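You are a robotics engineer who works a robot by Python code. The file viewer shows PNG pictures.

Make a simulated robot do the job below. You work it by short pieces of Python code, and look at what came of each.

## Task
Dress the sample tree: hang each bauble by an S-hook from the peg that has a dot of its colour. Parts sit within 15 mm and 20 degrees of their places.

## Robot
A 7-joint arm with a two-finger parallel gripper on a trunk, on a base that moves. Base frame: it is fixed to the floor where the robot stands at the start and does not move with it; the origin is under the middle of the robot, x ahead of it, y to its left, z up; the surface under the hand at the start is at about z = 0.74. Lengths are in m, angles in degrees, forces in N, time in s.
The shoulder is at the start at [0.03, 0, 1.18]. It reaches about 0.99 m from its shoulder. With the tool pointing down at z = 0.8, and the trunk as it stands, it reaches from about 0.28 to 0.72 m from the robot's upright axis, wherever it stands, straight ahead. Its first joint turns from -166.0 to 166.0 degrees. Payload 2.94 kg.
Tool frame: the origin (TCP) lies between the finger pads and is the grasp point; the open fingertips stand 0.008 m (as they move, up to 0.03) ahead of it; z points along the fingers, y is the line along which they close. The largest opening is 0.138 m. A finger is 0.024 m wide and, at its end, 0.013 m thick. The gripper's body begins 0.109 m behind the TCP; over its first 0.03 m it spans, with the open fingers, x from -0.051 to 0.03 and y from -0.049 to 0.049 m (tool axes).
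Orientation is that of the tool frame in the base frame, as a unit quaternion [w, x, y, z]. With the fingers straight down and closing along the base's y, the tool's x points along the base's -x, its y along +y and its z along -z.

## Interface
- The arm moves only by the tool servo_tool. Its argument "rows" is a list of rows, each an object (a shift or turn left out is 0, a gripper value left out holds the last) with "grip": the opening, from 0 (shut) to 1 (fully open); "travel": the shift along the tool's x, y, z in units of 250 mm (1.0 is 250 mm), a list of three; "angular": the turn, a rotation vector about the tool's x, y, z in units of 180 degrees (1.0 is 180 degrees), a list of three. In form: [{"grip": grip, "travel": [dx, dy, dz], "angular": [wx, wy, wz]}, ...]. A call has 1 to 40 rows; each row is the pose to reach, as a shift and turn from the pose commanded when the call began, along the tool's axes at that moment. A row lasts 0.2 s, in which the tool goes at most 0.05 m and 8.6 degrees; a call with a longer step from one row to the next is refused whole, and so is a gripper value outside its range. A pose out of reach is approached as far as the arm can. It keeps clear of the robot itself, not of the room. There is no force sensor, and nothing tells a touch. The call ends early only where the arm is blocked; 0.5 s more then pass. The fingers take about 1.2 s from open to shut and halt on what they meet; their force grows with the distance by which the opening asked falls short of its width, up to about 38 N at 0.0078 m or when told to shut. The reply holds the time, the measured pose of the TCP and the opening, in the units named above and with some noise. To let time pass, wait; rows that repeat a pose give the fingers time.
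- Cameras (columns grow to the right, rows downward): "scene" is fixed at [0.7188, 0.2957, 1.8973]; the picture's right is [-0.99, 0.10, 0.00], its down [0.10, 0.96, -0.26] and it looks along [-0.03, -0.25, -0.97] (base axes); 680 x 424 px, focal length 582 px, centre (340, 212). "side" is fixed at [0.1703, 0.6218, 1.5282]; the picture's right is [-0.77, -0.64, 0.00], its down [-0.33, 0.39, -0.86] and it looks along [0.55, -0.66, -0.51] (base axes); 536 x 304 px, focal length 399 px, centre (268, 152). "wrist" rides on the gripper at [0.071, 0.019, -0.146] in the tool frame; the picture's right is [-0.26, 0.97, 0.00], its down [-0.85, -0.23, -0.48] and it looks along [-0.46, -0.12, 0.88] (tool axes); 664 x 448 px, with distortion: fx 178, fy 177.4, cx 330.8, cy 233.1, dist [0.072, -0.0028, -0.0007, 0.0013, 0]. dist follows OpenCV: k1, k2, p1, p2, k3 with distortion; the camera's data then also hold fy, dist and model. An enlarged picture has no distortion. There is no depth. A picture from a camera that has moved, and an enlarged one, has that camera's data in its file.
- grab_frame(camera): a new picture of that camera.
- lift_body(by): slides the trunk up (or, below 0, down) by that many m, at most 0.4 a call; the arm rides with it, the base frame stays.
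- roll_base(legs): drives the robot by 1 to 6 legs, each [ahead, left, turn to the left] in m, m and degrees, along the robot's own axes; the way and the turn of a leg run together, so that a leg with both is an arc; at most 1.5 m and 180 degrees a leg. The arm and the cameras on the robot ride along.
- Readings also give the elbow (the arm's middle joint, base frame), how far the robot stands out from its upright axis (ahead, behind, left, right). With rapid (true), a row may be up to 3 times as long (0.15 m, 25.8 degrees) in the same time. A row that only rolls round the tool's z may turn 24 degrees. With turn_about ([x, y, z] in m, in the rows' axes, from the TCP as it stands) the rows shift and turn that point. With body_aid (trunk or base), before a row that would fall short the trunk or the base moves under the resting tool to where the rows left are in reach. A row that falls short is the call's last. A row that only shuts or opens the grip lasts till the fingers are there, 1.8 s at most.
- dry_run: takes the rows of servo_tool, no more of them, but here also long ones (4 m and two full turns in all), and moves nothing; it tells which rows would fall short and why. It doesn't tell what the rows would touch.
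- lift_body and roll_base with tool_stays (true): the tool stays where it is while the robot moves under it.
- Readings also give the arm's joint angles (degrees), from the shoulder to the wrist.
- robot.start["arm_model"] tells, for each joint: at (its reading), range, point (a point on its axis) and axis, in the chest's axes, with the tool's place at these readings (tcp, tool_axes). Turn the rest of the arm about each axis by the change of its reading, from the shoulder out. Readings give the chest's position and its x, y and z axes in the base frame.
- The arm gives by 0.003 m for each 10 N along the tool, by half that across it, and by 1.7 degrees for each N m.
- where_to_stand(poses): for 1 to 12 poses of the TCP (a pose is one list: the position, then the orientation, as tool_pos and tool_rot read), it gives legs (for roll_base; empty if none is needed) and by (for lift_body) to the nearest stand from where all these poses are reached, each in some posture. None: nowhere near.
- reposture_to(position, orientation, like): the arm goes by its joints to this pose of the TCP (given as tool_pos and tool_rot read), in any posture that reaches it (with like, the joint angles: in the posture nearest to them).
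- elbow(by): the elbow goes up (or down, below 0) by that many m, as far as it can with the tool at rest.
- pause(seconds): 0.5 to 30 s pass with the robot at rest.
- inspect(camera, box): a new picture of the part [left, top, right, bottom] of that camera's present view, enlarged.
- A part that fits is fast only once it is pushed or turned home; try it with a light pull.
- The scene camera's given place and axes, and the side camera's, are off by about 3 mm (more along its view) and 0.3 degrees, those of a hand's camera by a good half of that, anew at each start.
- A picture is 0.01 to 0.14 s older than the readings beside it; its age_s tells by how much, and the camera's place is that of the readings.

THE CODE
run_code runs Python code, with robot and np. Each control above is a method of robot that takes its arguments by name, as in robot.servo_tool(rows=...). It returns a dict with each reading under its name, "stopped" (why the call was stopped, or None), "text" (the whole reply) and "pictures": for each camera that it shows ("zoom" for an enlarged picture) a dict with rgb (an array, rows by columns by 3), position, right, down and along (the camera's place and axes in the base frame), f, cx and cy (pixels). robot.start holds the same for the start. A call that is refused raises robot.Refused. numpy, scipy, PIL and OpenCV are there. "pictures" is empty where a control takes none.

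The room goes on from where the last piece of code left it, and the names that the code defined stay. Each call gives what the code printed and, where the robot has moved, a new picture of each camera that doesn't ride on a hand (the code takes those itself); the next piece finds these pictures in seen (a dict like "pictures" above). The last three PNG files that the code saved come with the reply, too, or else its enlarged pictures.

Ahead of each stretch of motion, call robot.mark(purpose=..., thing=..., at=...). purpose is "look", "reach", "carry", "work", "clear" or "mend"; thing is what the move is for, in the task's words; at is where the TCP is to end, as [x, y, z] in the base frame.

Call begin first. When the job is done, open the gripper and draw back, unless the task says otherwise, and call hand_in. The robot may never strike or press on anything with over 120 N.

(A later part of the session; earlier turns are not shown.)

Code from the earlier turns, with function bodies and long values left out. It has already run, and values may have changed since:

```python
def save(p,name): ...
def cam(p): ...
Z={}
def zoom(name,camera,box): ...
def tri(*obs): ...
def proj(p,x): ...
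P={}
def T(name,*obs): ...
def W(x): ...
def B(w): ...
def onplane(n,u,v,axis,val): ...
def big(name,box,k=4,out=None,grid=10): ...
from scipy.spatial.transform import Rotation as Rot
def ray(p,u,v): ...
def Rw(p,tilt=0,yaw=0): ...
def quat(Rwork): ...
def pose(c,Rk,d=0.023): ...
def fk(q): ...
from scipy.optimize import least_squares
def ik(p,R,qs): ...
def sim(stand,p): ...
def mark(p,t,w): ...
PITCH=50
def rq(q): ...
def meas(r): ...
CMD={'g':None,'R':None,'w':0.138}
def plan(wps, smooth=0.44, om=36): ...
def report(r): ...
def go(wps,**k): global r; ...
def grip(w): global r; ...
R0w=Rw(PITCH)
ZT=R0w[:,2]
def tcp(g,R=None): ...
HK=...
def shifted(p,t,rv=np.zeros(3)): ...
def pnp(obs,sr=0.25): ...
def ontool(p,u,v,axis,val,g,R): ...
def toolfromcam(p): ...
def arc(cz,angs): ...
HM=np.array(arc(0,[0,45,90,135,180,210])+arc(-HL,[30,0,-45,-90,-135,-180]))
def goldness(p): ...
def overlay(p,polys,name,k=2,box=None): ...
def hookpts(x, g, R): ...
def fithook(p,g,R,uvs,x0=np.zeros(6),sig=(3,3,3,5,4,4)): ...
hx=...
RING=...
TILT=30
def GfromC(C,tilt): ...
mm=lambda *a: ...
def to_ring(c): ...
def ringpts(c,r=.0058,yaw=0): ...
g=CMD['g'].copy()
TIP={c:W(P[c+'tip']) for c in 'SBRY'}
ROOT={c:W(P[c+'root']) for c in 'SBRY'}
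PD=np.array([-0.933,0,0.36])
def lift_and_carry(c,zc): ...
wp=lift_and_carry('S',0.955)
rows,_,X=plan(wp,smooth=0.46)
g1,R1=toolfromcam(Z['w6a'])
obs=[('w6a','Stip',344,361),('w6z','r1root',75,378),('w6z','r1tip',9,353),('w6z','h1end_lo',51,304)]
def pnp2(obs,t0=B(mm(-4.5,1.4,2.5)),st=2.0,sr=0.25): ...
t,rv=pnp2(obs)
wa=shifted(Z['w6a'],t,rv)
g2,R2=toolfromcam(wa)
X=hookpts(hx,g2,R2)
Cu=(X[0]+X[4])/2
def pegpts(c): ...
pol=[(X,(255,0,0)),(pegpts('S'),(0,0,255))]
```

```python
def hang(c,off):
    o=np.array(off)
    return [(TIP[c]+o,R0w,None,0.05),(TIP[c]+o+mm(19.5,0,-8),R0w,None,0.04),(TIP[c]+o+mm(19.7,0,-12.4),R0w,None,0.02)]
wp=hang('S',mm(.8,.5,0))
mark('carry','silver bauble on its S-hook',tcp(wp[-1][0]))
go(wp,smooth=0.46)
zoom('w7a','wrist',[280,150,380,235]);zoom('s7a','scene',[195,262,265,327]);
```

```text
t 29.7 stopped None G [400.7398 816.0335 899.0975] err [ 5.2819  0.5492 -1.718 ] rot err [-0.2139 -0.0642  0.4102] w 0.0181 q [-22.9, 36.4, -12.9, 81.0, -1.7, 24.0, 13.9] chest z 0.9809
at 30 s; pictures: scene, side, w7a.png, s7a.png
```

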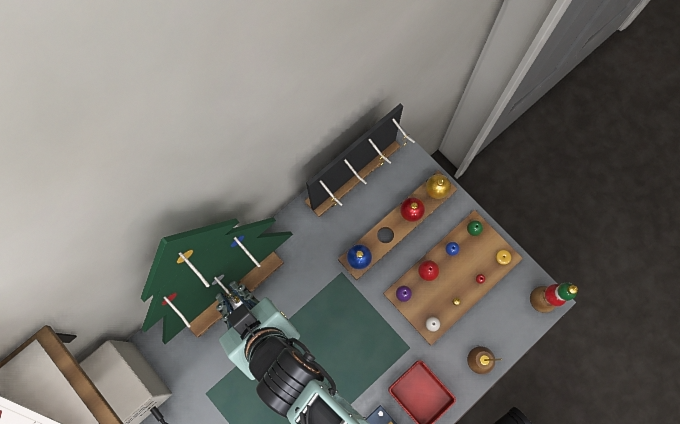

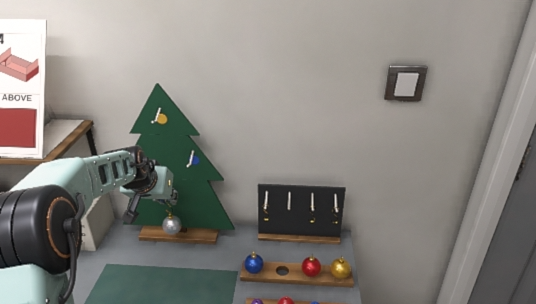

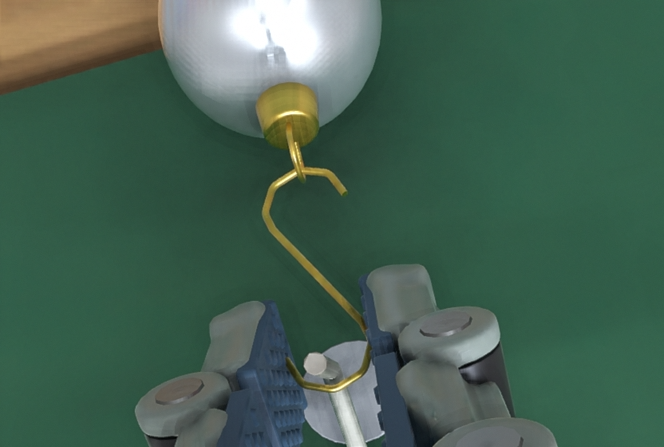

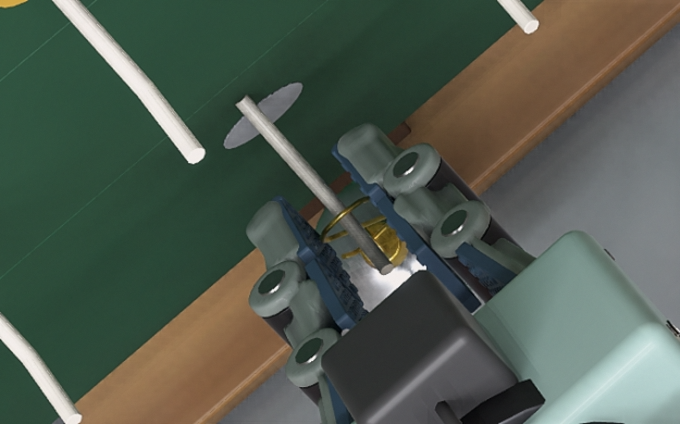

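```python
def release():
    g=CMD['g'].copy();mark('clear','S-hook',tcp(g-0.055*ZT));grip(0.034);return g
def to_hook(g,n):
    back=g-0.055*ZT;pre=HK[n]-0.05*ZT
    v1=back+mm(-15,-35,4);v2=pre+mm(-22,45,22)
    return [(back,R0w,None,0.1),(v1,R0w,None,0.16),(v2,R0w,None,0.2),(pre,R0w,None,0.12),(HK[n]+0.0005*ZT,R0w,0.032,0.06)]
g=release()
wp=to_hook(g,1);rows,_,X=plan(wp);print(len(rows),robot.dry_run(rows=rows)['text']);print(X[:,:3]*1000)
zoom('w8a','wrist',[280,150,380,235]);
```

```text
t 30.3 stopped None G [400.6129 815.7571 899.2898] err [ 5.1551  0.2728 -1.5257] rot err [-0.2185 -0.0336 -0.0281] w 0.0337 q [-23.4, 36.5, -13.6, 80.9, -1.8, 24.2, 14.7] chest z 0.9809
17 every row is in reach
[[392.3013 815.4842 904.5773]
 [383.4056 815.4842 915.1788]
 [370.8385 815.0865 929.998 ]
 [358.2553 805.1433 941.0519]
 [349.4101 779.3224 945.5906]
 [347.2827 742.7715 945.5685]
 [349.4381 703.1716 944.1609]
 [351.6604 663.5241 942.7317]
 [354.8173 626.4326 940.267 ]
 [361.2118 598.1954 934.215 ]
 [370.3516 578.6067 925.0455]
 [379.0462 567.4901 915.7258]
 [386.8518 565.     906.6569]
 [394.4008 565.     897.6603]
 [401.9155 565.     888.7046]
 [407.2341 565.     882.3661]
 [409.1214 565.     880.117 ]]
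at 30 s; pictures: scene, side, w8a.png
```

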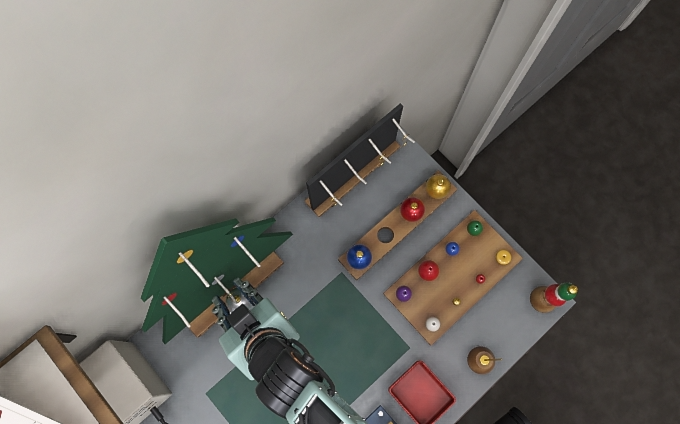

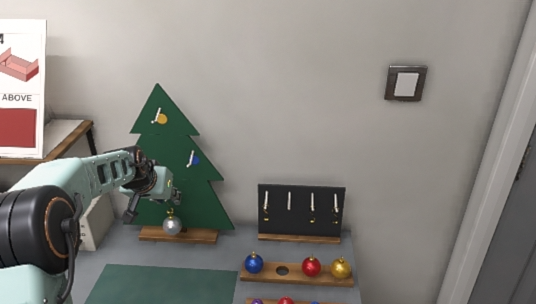

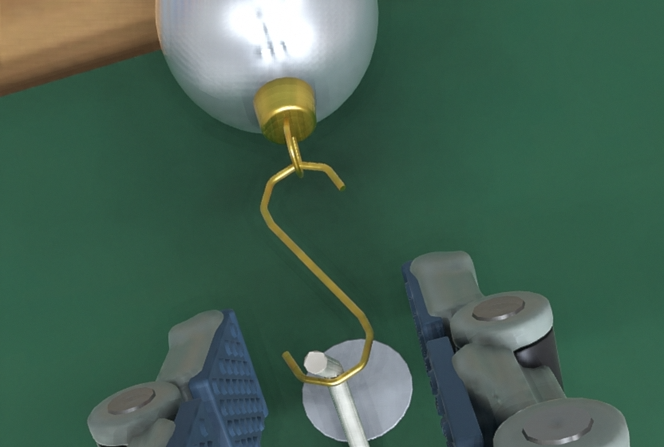

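```python
mark('reach','S-hook',tcp(HK[1]))
go(wp)
def wz(n): 
    zoom(n+'a','wrist',[280,150,380,235]);zoom(n+'z','wrist',[230,110,430,290])
    g1,R1=toolfromcam(Z[n+'a']);print('kin G - CMD',(g1-CMD['g'])*1000,np.degrees(Rot.from_matrix(R1@CMD['R'].T).as_rotvec()))
wz('w9')
wa=shifted(Z['w9a'],B(mm(-4.8,1.3,2.2)))
overlay(wa,[(HM+HK[1],(255,0,0)),(np.array([W(P['r1tip'])]),(0,0,255))],'o.png',2,(100,100,560,447))
```

```text
t 34.1 stopped None G [414.9323 565.3499 879.2182] err [ 5.8109  0.3499 -0.8988] rot err [0.0028 0.2441 0.1078] w 0.0321 q [13.9, 39.8, 4.8, 77.4, 13.0, 24.5, -23.3] chest z 0.9809
kin G - CMD [ 6.067  -0.7888 -0.4912] [ 0.0101  0.2643 -0.0954]
at 34 s; pictures: scene, side, w9a.png, w9z.png, o.png
```

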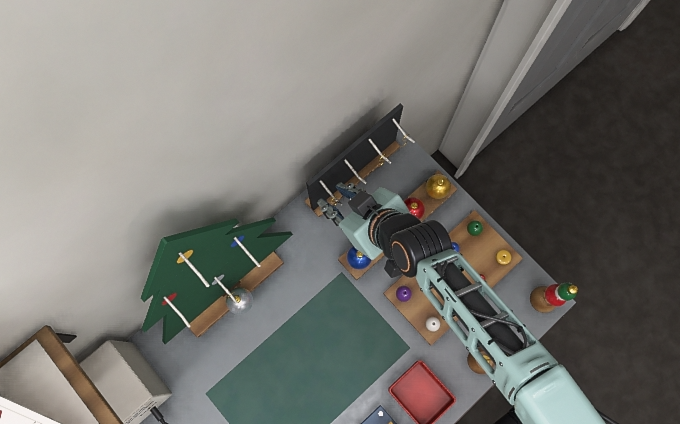

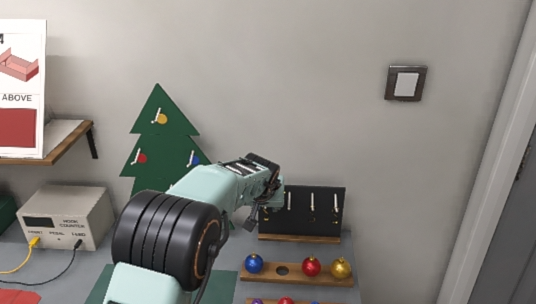

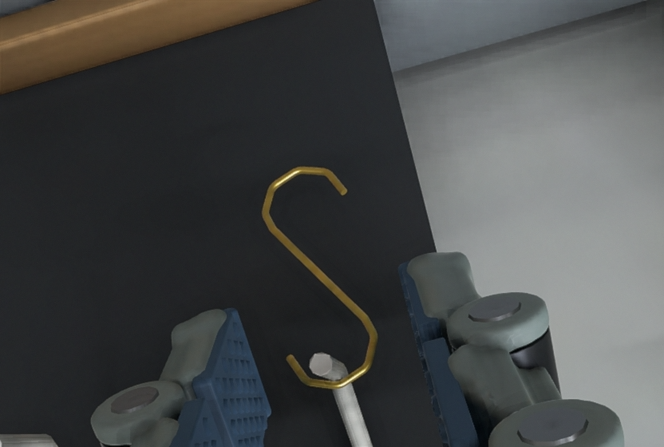

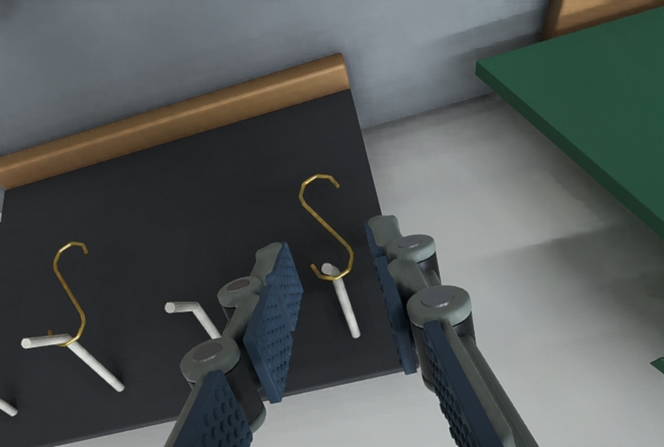

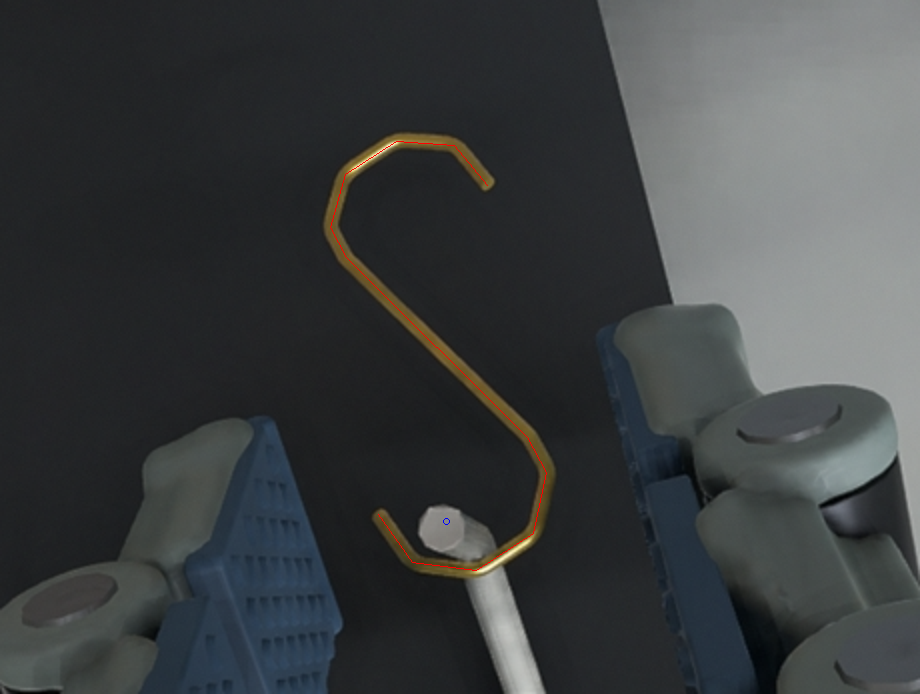

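```python
def fetch(c,n):
    mark('reach','S-hook',tcp(CMD['g']));r=grip(0.012);assert 0.016<r['width']<0.0195
    wp=to_ring(c);rows,_,_=plan(wp);d=robot.dry_run(rows=rows)['text'];print(d);assert 'every row' in d
    mark('carry','S-hook to the %s bauble'%NAME[c],tcp(wp[-1][0],wp[-1][1]));go(wp)
    zoom(n+'a','wrist',[280,160,380,235]);zoom(n+'z','wrist',[200,90,460,290])
    u,v=proj(robot.start['pictures']['side'],B(RING[c]+mm(0,-10,10)));zoom(n+'d','side',[int(u-35),int(v-25),int(u+35),int(v+25)])
    u,v=proj(robot.start['pictures']['scene'],B(RING[c]+mm(0,-15,20)));zoom(n+'s','scene',[int(u-40),int(v-30),int(u+40),int(v+30)])
    g1,R1=toolfromcam(Z[n+'a']);print('kin G - CMD',(g1-CMD['g'])*1000,np.degrees(Rot.from_matrix(R1@CMD['R'].T).as_rotvec()))
    save(Z[n+'a'],n+'a.png');save(Z[n+'z'],n+'z.png');save(Z[n+'d'],n+'d.png')
NAME={'B':'blue','S':'silver','R':'red','Y':'gold'}
fetch('B','w10')
```

```text
t 35.1 stopped None G [414.9323 565.3499 879.1182] err [ 5.8109  0.3499 -0.9988] rot err [0.0028 0.2441 0.1078] w 0.0185 q [13.9, 39.8, 4.8, 77.4, 13.0, 24.5, -23.3] chest z 0.9809
every row is in reach
t 37.8 stopped None G [317.9337 580.8082 850.5345] err [ 6.0337 -0.4918 -1.1104] rot err [0.0258 0.0119 0.3138] w 0.0185 q [-37.4, 38.0, -46.3, 107.6, -5.7, 2.1, 0.5] chest z 0.9809
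kin G - CMD [ 5.3148 -1.6598 -0.6911] [ 0.1767 -0.0433  0.    ]
at 38 s; pictures: scene, side, w10a.png, w10z.png, w10d.png
```

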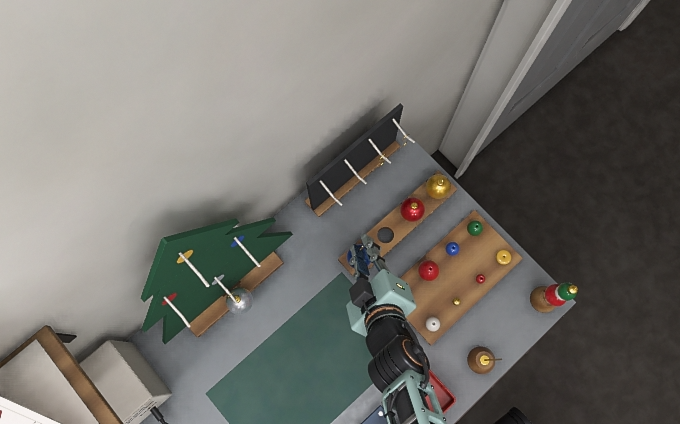

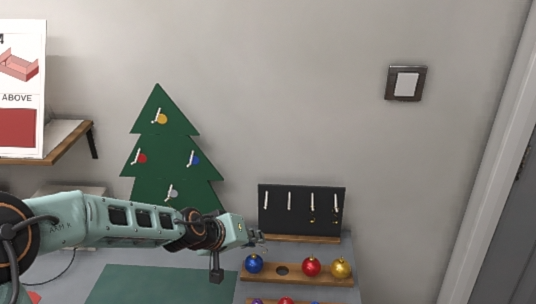

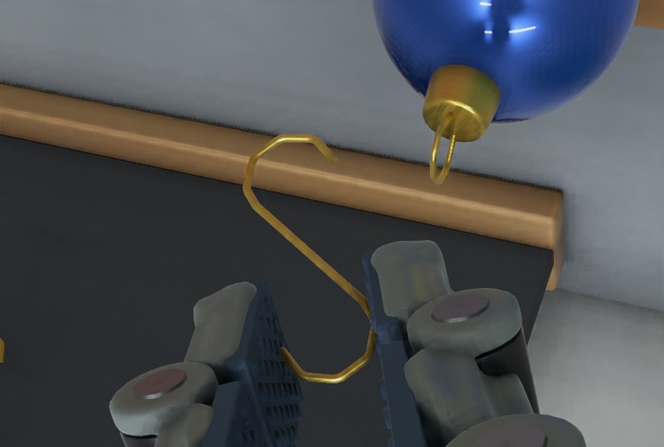

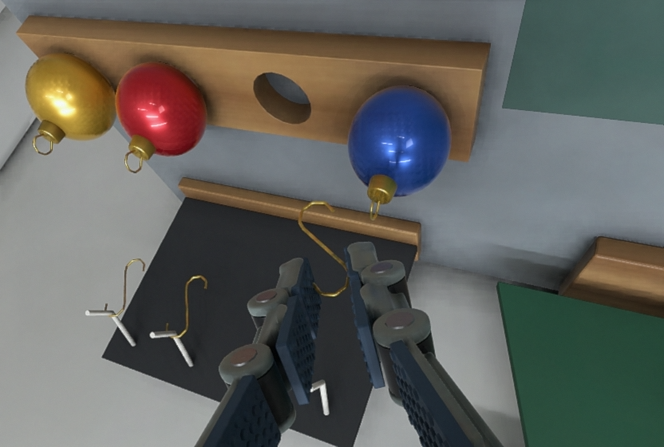

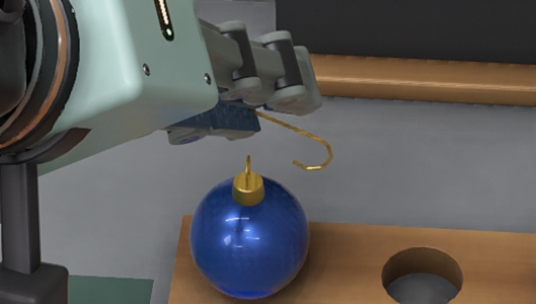

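```python
for c,d in zip('BSRY',[mm(0,0,.6),mm(0,-.4,.8),mm(-.2,0,.6),mm(0,0,.5)]): RING[c]=RING[c]+d
def fithook2(views,g,R,x0=np.r_[-2.2,-1.4,0,0,0,0],sig=(1.5,1,2,8,3,4)):
    def f(x):
        X=hookpts(x,g,R);return np.r_[np.concatenate([(proj(p,B(X[i]))-uv)/s for p,uvs,s in views for i,uv in uvs.items()]),(x-x0)/sig]
    s=least_squares(f,x0);print('hook in hand',s.x,'rms',np.sqrt(np.mean(s.fun[:-6]**2)));return s.x
def ringcheck(n,c,obs,wuv,duv):
    global hx,X,wa
    t,rv=pnp2(obs,sr=0.4);wa=shifted(Z[n+'a'],t,rv);g2,R2=toolfromcam(wa)
    hx=fithook2([(wa,wuv,1.2)]+([(Z[n+'d'],duv,1.2)] if duv else []),g2,R2);X=hookpts(hx,g2,R2);C=(X[7]+X[11])/2;Cu=(X[0]+X[4])/2
    print('tip-ring',(X[11]-RING[c])*1000,'v10',(X[10]-RING[c])*1000,'v9',(X[9]-RING[c])*1000,'C-ring',(C-RING[c])*1000,'Cu-CMD',(Cu-CMD['g'])*1000)
    pol=[(X,(255,0,0)),(ringpts(RING[c],.006),(0,255,255))]
    overlay(wa,pol,'o.png',2,(200,40,540,420));overlay(Z[n+'s'],pol,'o2.png',2,(130,50,530,380));overlay(Z[n+'d'],pol,'o3.png',3,(170,80,400,260))
    return C
obs=[('w10a','cB',455,120),('w10z','cR',139,152),('w10z','cY',50,132),('w10z','r3tip',154,335),('w10z','r3root',190,363),('w10z','r4tip',88,313),('w10z','r4root',132,344),('w10z','r1root',326,413),('w10z','h3end_lo',206,288),('w10z','h4end_lo',143,270)]
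C=ringcheck('w10','B',obs,{0:(283,349),2:(326,379),7:(247,187),8:(254,158),9:(280,138),10:(314,139),11:(334,158)},{11:(294,162),10:(307,168),9:(322,166),8:(331,157)})
```

```text
shift(work) mm [-3.6571  0.6073  1.8624] rot [0.0275 0.1459 0.4458] rms mm 0.6988365038006982
hook in hand [-2.0458 -1.9285 -1.2373 -1.055  -0.4888  4.7108] rms 1.7367297771370651
tip-ring [ -0.4392 -19.2974   5.9711] v10 [ -0.1491 -24.4438   2.1286] v9 [  0.4121 -30.7815   3.0527] C-ring [  0.3137 -26.4774  10.2658] Cu-CMD [-0.0843 -2.0562  0.6164]
at 38 s; pictures: o.png, o2.png, o3.png
```

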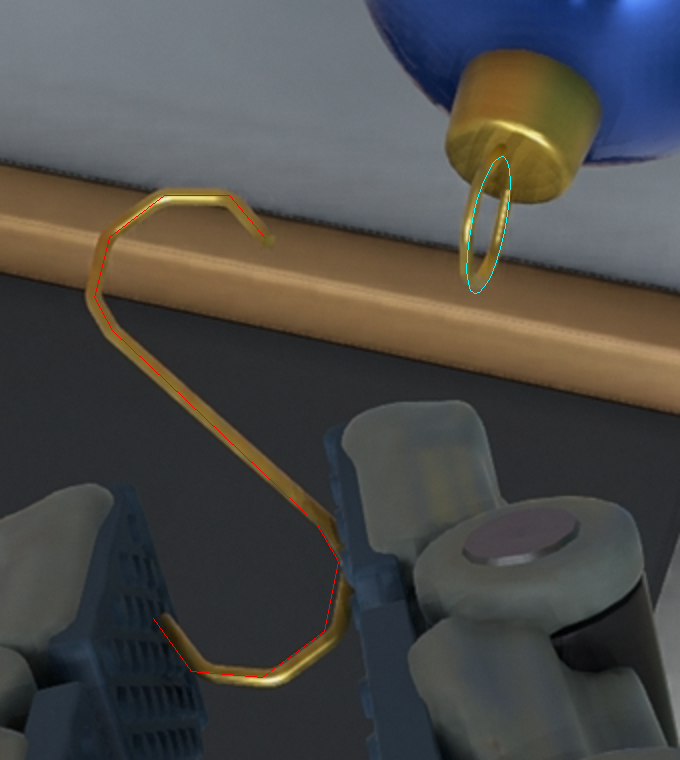

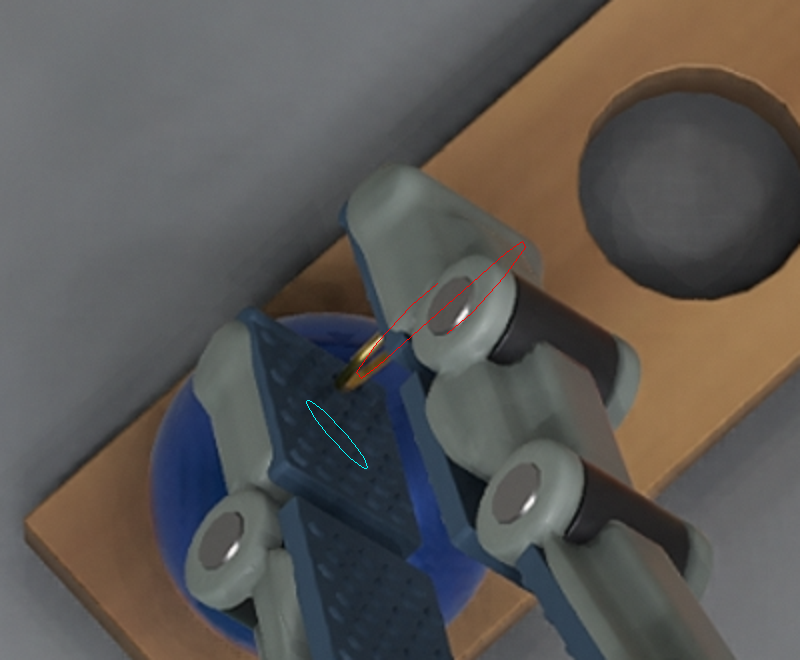

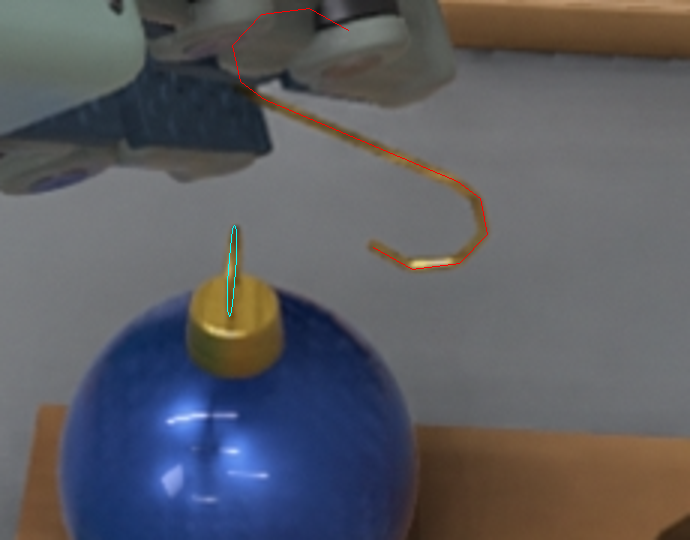

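```python
def thread(c,n):
    g=CMD['g'].copy();tp=(X[11]-RING[c])*1000;Cc=((X[7]+X[11])/2-RING[c])*1000;da=-(tp[0]+Cc[0])/2;dz=1.5-tp[2]
    wp=[(g+mm(da,-tp[1]-8.5,dz),None,None,0.03),(g+mm(da,-tp[1],dz),None,None,0.02),(g+mm(da,-Cc[1]-.3,dz+.8),None,None,0.02)]
    print([(w[0]-g)*1000 for w in wp])
    mark('work','S-hook through the %s bauble loop'%NAME[c],tcp(wp[-1][0],CMD['R']));go(wp)
    zoom(n+'a','wrist',[290,160,370,220]);u,v=proj(robot.start['pictures']['side'],B(RING[c]));zoom(n+'d','side',[int(u-35),int(v-25),int(u+35),int(v+25)])
thread('B','w11')
```

```text
[array([ 0.0627, 10.7974, -4.4711]), array([ 0.0627, 19.2974, -4.4711]), array([ 0.0627, 26.1774, -3.6711])]
t 39.7 stopped None G [319.1911 605.7266 846.1014] err [ 7.2283 -1.7508 -1.8724] rot err [0.1603 0.0605 0.2377] w 0.0185 q [-41.7, 39.7, -48.4, 107.3, -4.3, 3.2, 2.3] chest z 0.9809
at 40 s; pictures: scene, side, w11a.png, w11d.png
```

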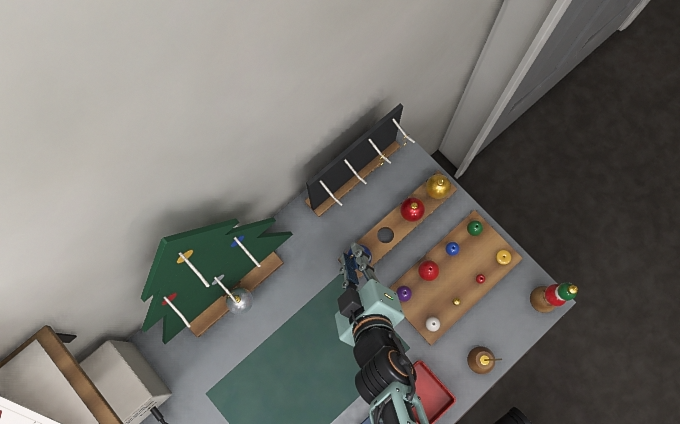

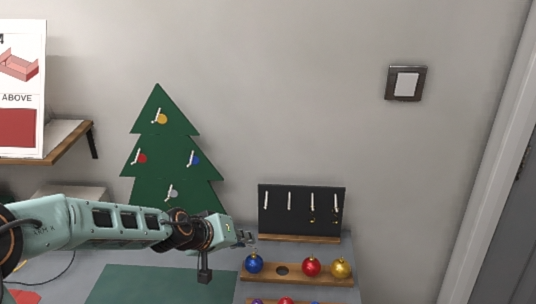

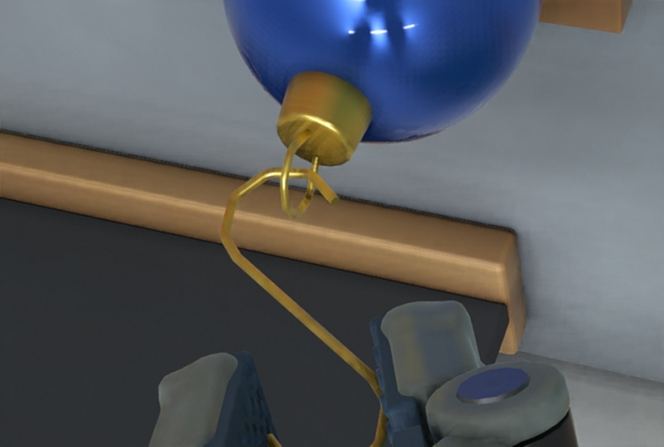

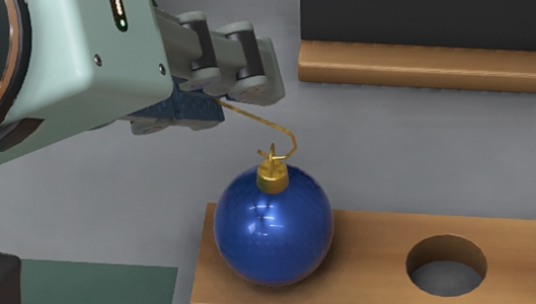

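```python
def carry(c,n,zc,wp=None):
    wp=wp or lift_and_carry(c,zc);rows,_,_=plan(wp,smooth=0.46);d=robot.dry_run(rows=rows)['text'];print(len(rows),d);assert 'every row' in d
    mark('carry','%s bauble on its S-hook'%NAME[c],tcp(TIP[c]+mm(20,0,-12)));go(wp,smooth=0.46)
    u,v=proj(robot.start['pictures']['side'],B(TIP[c]+mm(-10,0,-30)));zoom(n+'d','side',[int(u-35),int(v-35),int(u+35),int(v+35)])
    u,v=proj(robot.start['pictures']['scene'],B(TIP[c]));zoom(n+'s','scene',[int(u-35),int(v-32),int(u+35),int(v+32)])
    zoom(n+'a','wrist',[280,150,380,235])
    wa=shifted(Z[n+'a'],B(mm(-4.6,1.0,2.3)));g2,R2=toolfromcam(wa);X=hookpts(hx,g2,R2);print('Cu-CMD',((X[0]+X[4])/2-CMD['g'])*1000)
    pol=[(X,(255,0,0)),(pegpts(c),(0,0,255))]
    overlay(wa,pol,'o.png',2,(150,50,500,447));overlay(Z[n+'s'],pol,'o2.png',2,(100,50,560,420));overlay(Z[n+'d'],pol,'o3.png',2,(100,0,440,304))
carry('B','w12',0.92)
```

```text
18 every row is in reach
t 43.7 stopped None G [ 361.727   749.4269 1026.631 ] err [ 7.2651  1.6111 -0.8058] rot err [ 0.1812 -0.1926  0.2261] w 0.0185 q [-3.7, 22.2, 5.8, 81.3, -10.1, 37.0, 12.0] chest z 0.9809
Cu-CMD [-0.4988  0.3419  1.1666]
at 44 s; pictures: scene, side, o.png, o2.png, o3.png
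```

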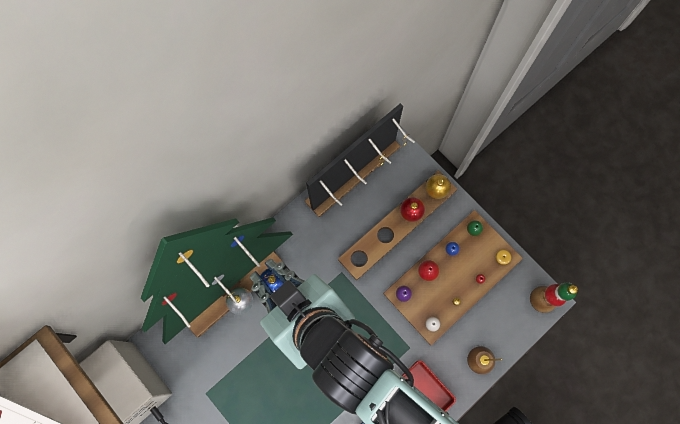

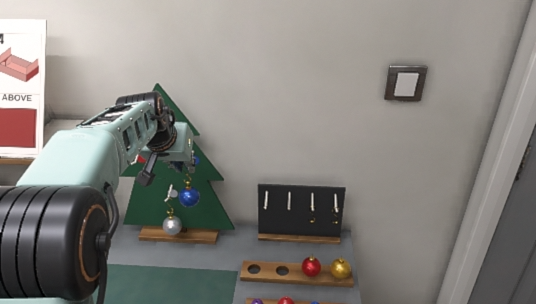

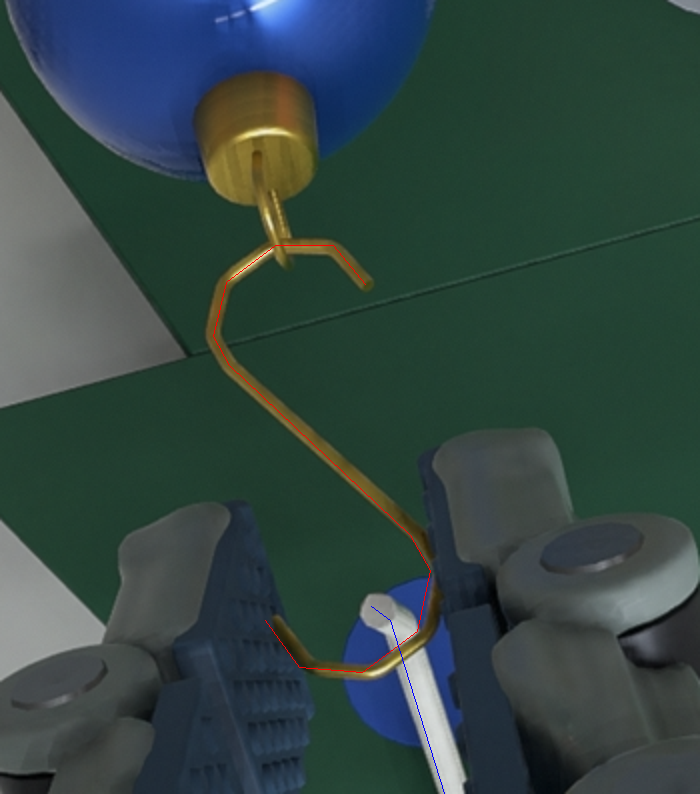

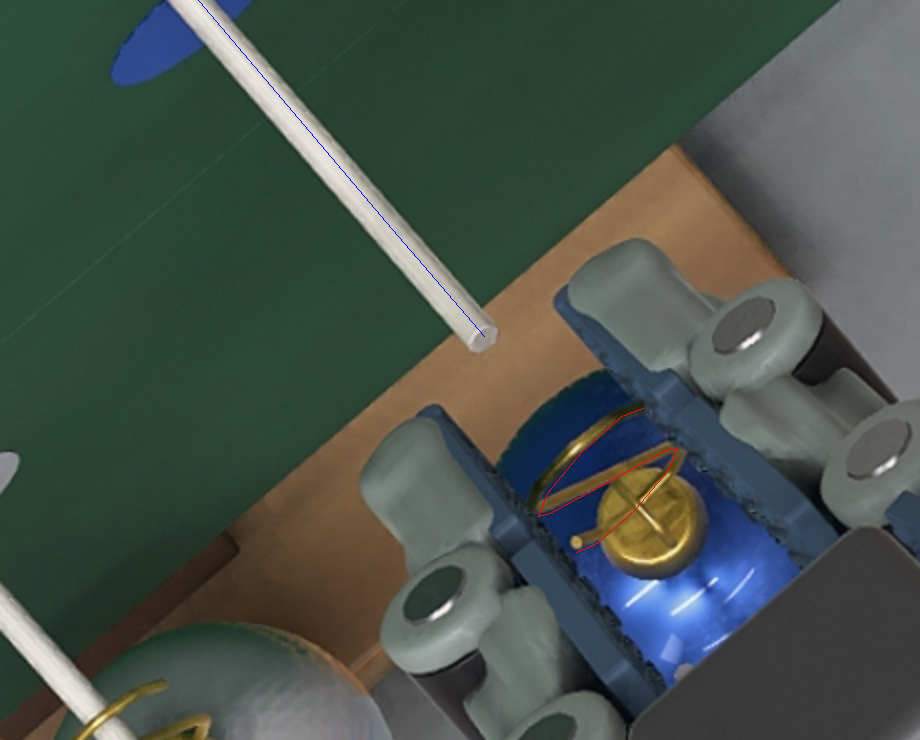

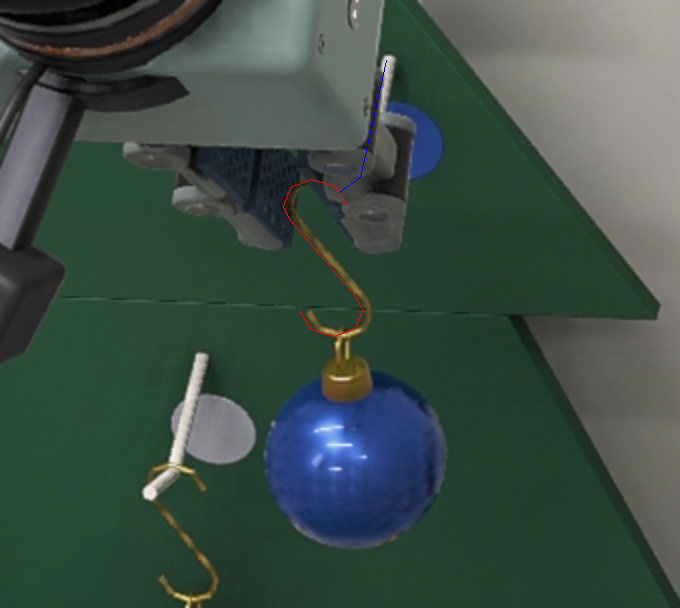

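```python
def put(c,n,off):
    wp=hang(c,off);mark('carry','%s bauble on its S-hook'%NAME[c],tcp(wp[-1][0]));go(wp,smooth=0.46)
    u,v=proj(robot.start['pictures']['scene'],B(TIP[c]+mm(10,0,0)));zoom(n+'s','scene',[int(u-35),int(v-32),int(u+35),int(v+32)])
    zoom(n+'a','wrist',[280,150,380,235])
put('B','w13',mm(0,-.3,-1.3))
```

```text
t 45.7 stopped None G [ 399.7175  749.2887 1005.9513] err [5.0296 1.7729 0.1345] rot err [ 0.2649 -0.2706  0.1478] w 0.0185 q [-3.8, 29.2, 5.6, 74.1, -10.3, 36.9, 11.5] chest z 0.981
at 46 s; pictures: scene, side, w13s.png, w13a.png
```

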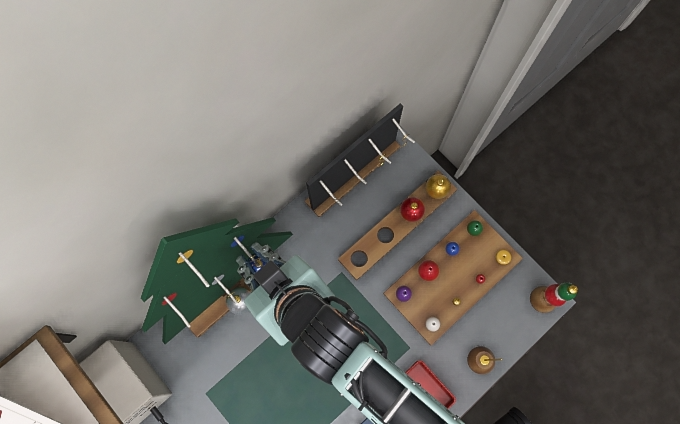

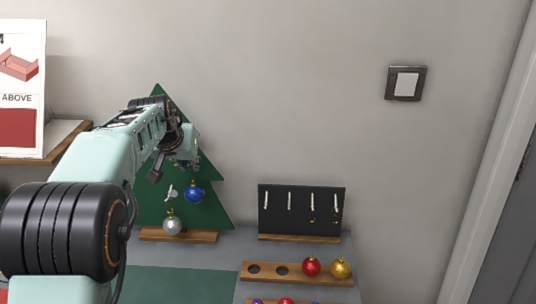

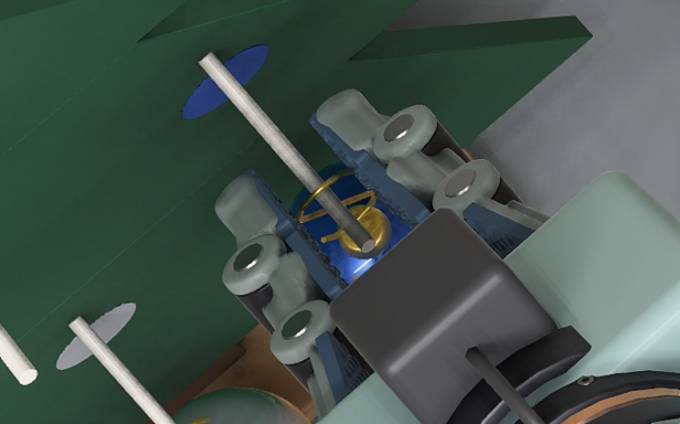

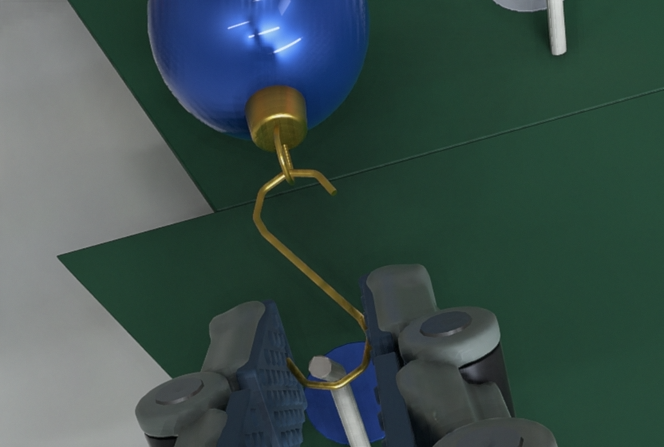

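```python
def next_hook(k,n):
    g=release();zoom(n+'rel','wrist',[280,150,380,235])
    wp=to_hook(g,k);rows,_,_=plan(wp);d=robot.dry_run(rows=rows)['text'];print(len(rows),d);assert 'every row' in d
    mark('reach','S-hook',tcp(HK[k]));go(wp)
    zoom(n+'a','wrist',[280,150,380,235]);wa=shifted(Z[n+'a'],B(mm(-4.8,1.3,2.2)))
    overlay(wa,[(HM+HK[k],(255,0,0)),(np.array([W(P['r%dtip'%k])]),(0,0,255))],'o.png',2,(100,100,560,447))
next_hook(3,'w14')
```

```text
t 46.7 stopped None G [ 399.8885  747.5934 1004.4899] err [ 5.2007  0.0777 -1.3268] rot err [-0.3062 -0.0342  0.2128] w 0.0337 q [-4.1, 29.4, 5.3, 74.0, -10.6, 37.3, 11.7] chest z 0.9809
19 every row is in reach
t 51.5 stopped None G [415.5826 445.0616 877.1898] err [ 6.4612 -0.0384 -2.7272] rot err [-0.2185 -0.0336 -0.0281] w 0.0325 q [29.8, 46.9, 15.1, 66.2, 9.1, 31.2, -31.3] chest z 0.9809
at 51 s; pictures: scene, side, w14rel.png, w14a.png, o.png
```

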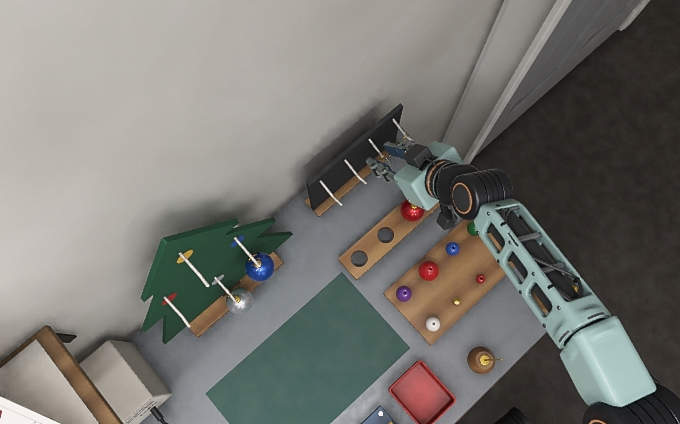

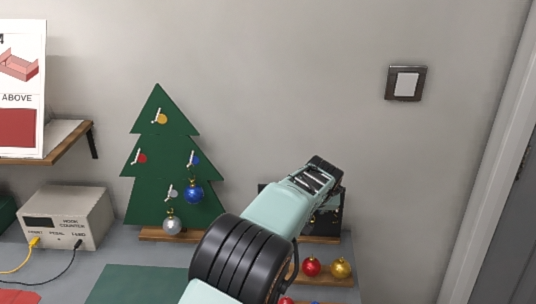

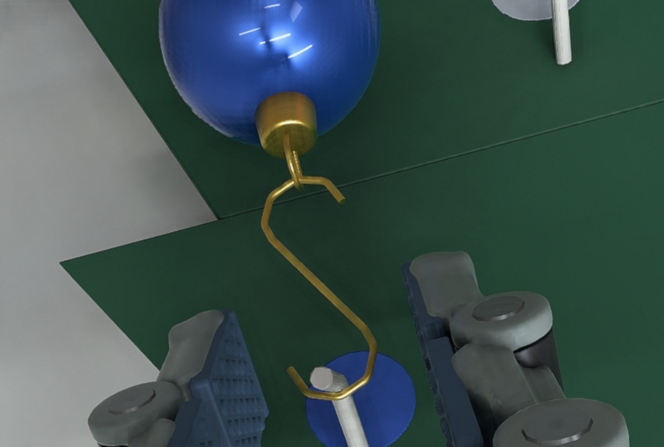

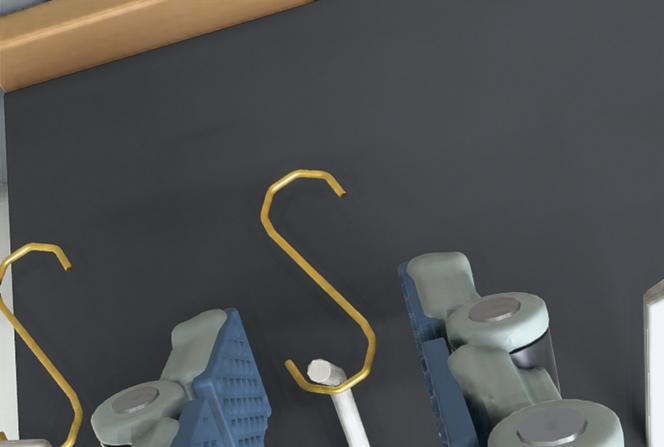

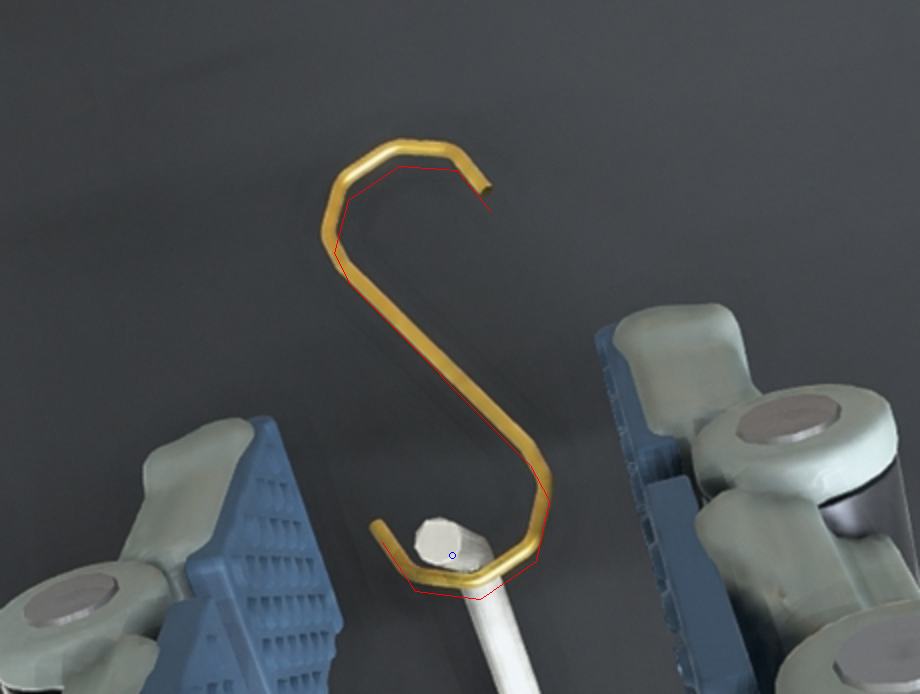

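```python
fetch('R','w15')
```

```text
t 52.2 stopped None G [415.5017 445.1204 877.1898] err [ 6.3803  0.0204 -2.7272] rot err [-0.2185 -0.0336 -0.0281] w 0.0178 q [29.8, 46.9, 15.1, 66.2, 9.1, 31.2, -31.3] chest z 0.9809
every row is in reach
t 55.1 stopped None G [318.1741 438.43   851.4207] err [ 6.8741  0.53   -0.8242] rot err [ 0.1702 -0.0199  0.377 ] w 0.0178 q [-2.8, 33.7, -23.4, 102.9, -5.2, -1.5, -19.5] chest z 0.9809
kin G - CMD [ 5.0318  0.042  -1.4004] [ 0.2829 -0.0762  0.1856]
at 55 s; pictures: scene, side, w15a.png, w15z.png, w15d.png
```

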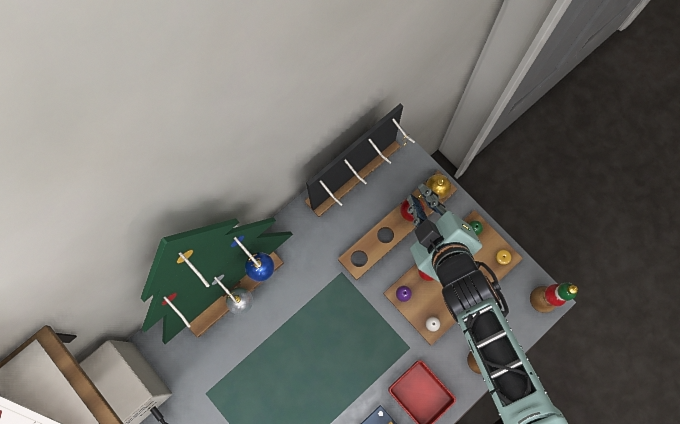

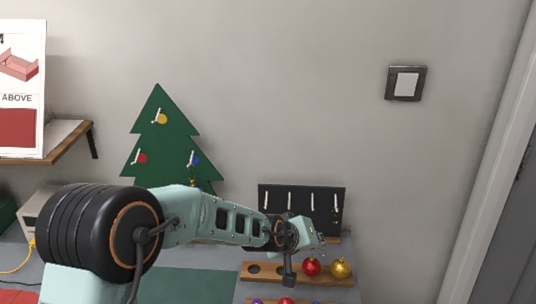

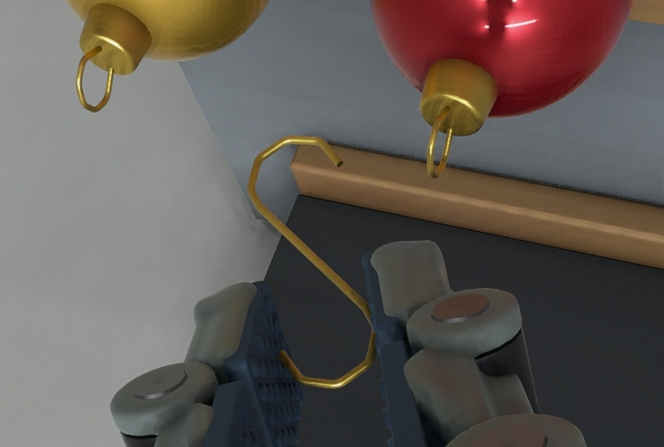

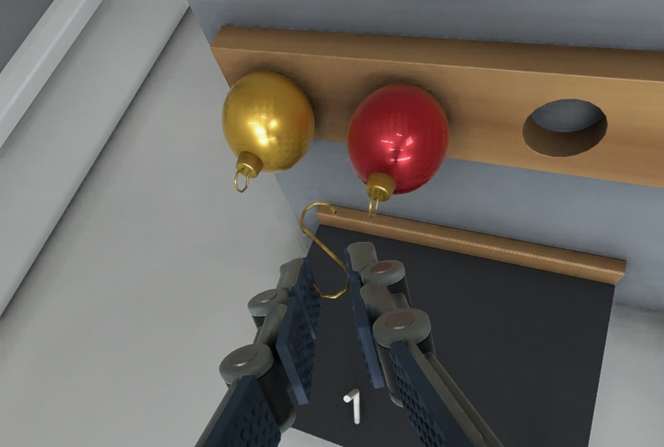

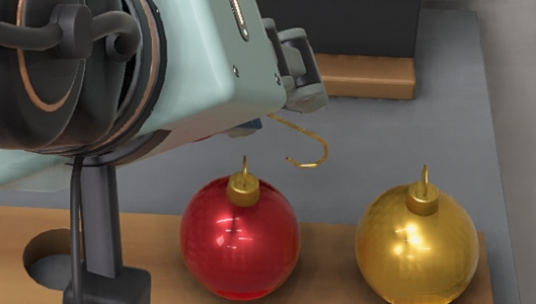

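```python
obs=[('w15a','cR',453,114),('w15a','cY',109,54),('w15z','r3tip',348,399),('w15z','r3root',357,421)]
C=ringcheck('w15','R',obs,{0:(282,353),2:(331,385),7:(251,190),8:(259,159),9:(286,140),10:(321,142),11:(339,163)},{11:(287,158),10:(300,166),9:(315,165),8:(325,156)})
```

```text
shift(work) mm [-3.1726  0.7469  2.0147] rot [ 0.1031 -0.1421  0.0901] rms mm 0.23328742292448043
hook in hand [-1.4393 -1.6854 -0.381  -0.0992  0.2588  2.193 ] rms 1.0139505826538504
tip-ring [  0.3728 -17.0662   7.1701] v10 [  0.4795 -22.1456   3.2308] v9 [  0.7231 -28.5195   4.0367] C-ring [  0.7131 -24.3555  11.3314] Cu-CMD [ 0.6725 -0.5013  1.4126]
at 55 s; pictures: o.png, o2.png, o3.png
```

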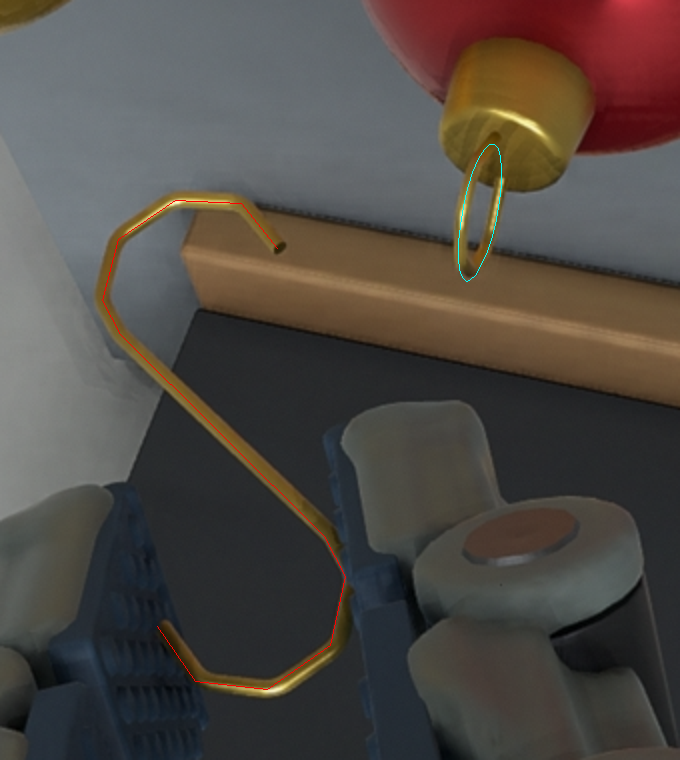

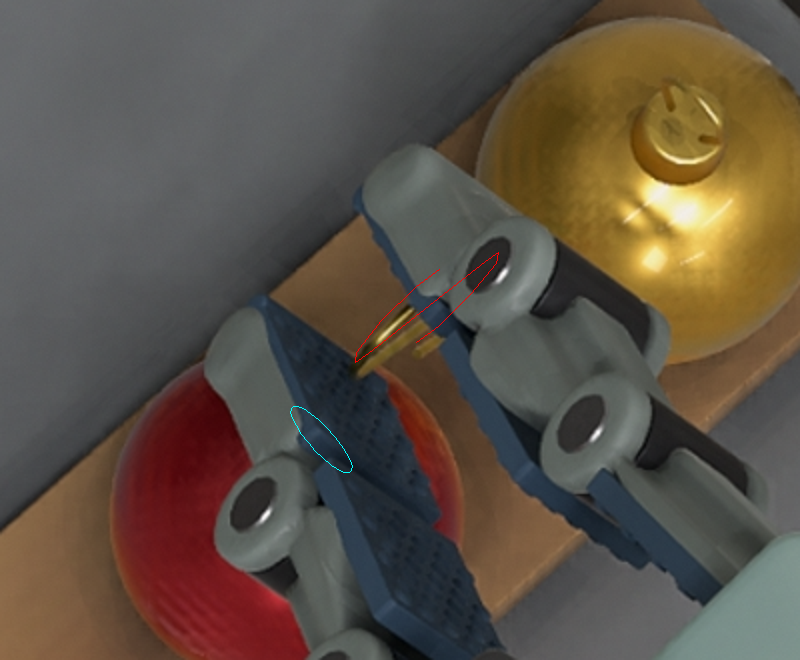

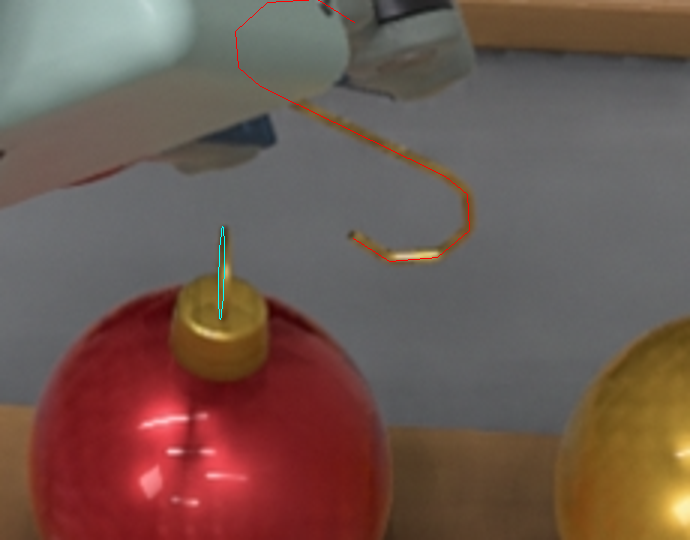

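```python
X=X+mm(-1.0,0,0.6)
thread('R','w16')
```

```text
[array([ 0.4571,  8.5662, -6.2701]), array([ 0.4571, 17.0662, -6.2701]), array([ 0.4571, 24.0555, -5.4701])]
t 56.9 stopped None G [319.3845 462.573  845.9014] err [ 7.6274  0.6175 -0.8734] rot err [0.1603 0.0605 0.2377] w 0.0178 q [-9.0, 34.4, -27.8, 104.2, -3.0, -1.9, -18.1] chest z 0.9809
at 57 s; pictures: scene, side, w16a.png, w16d.png
```

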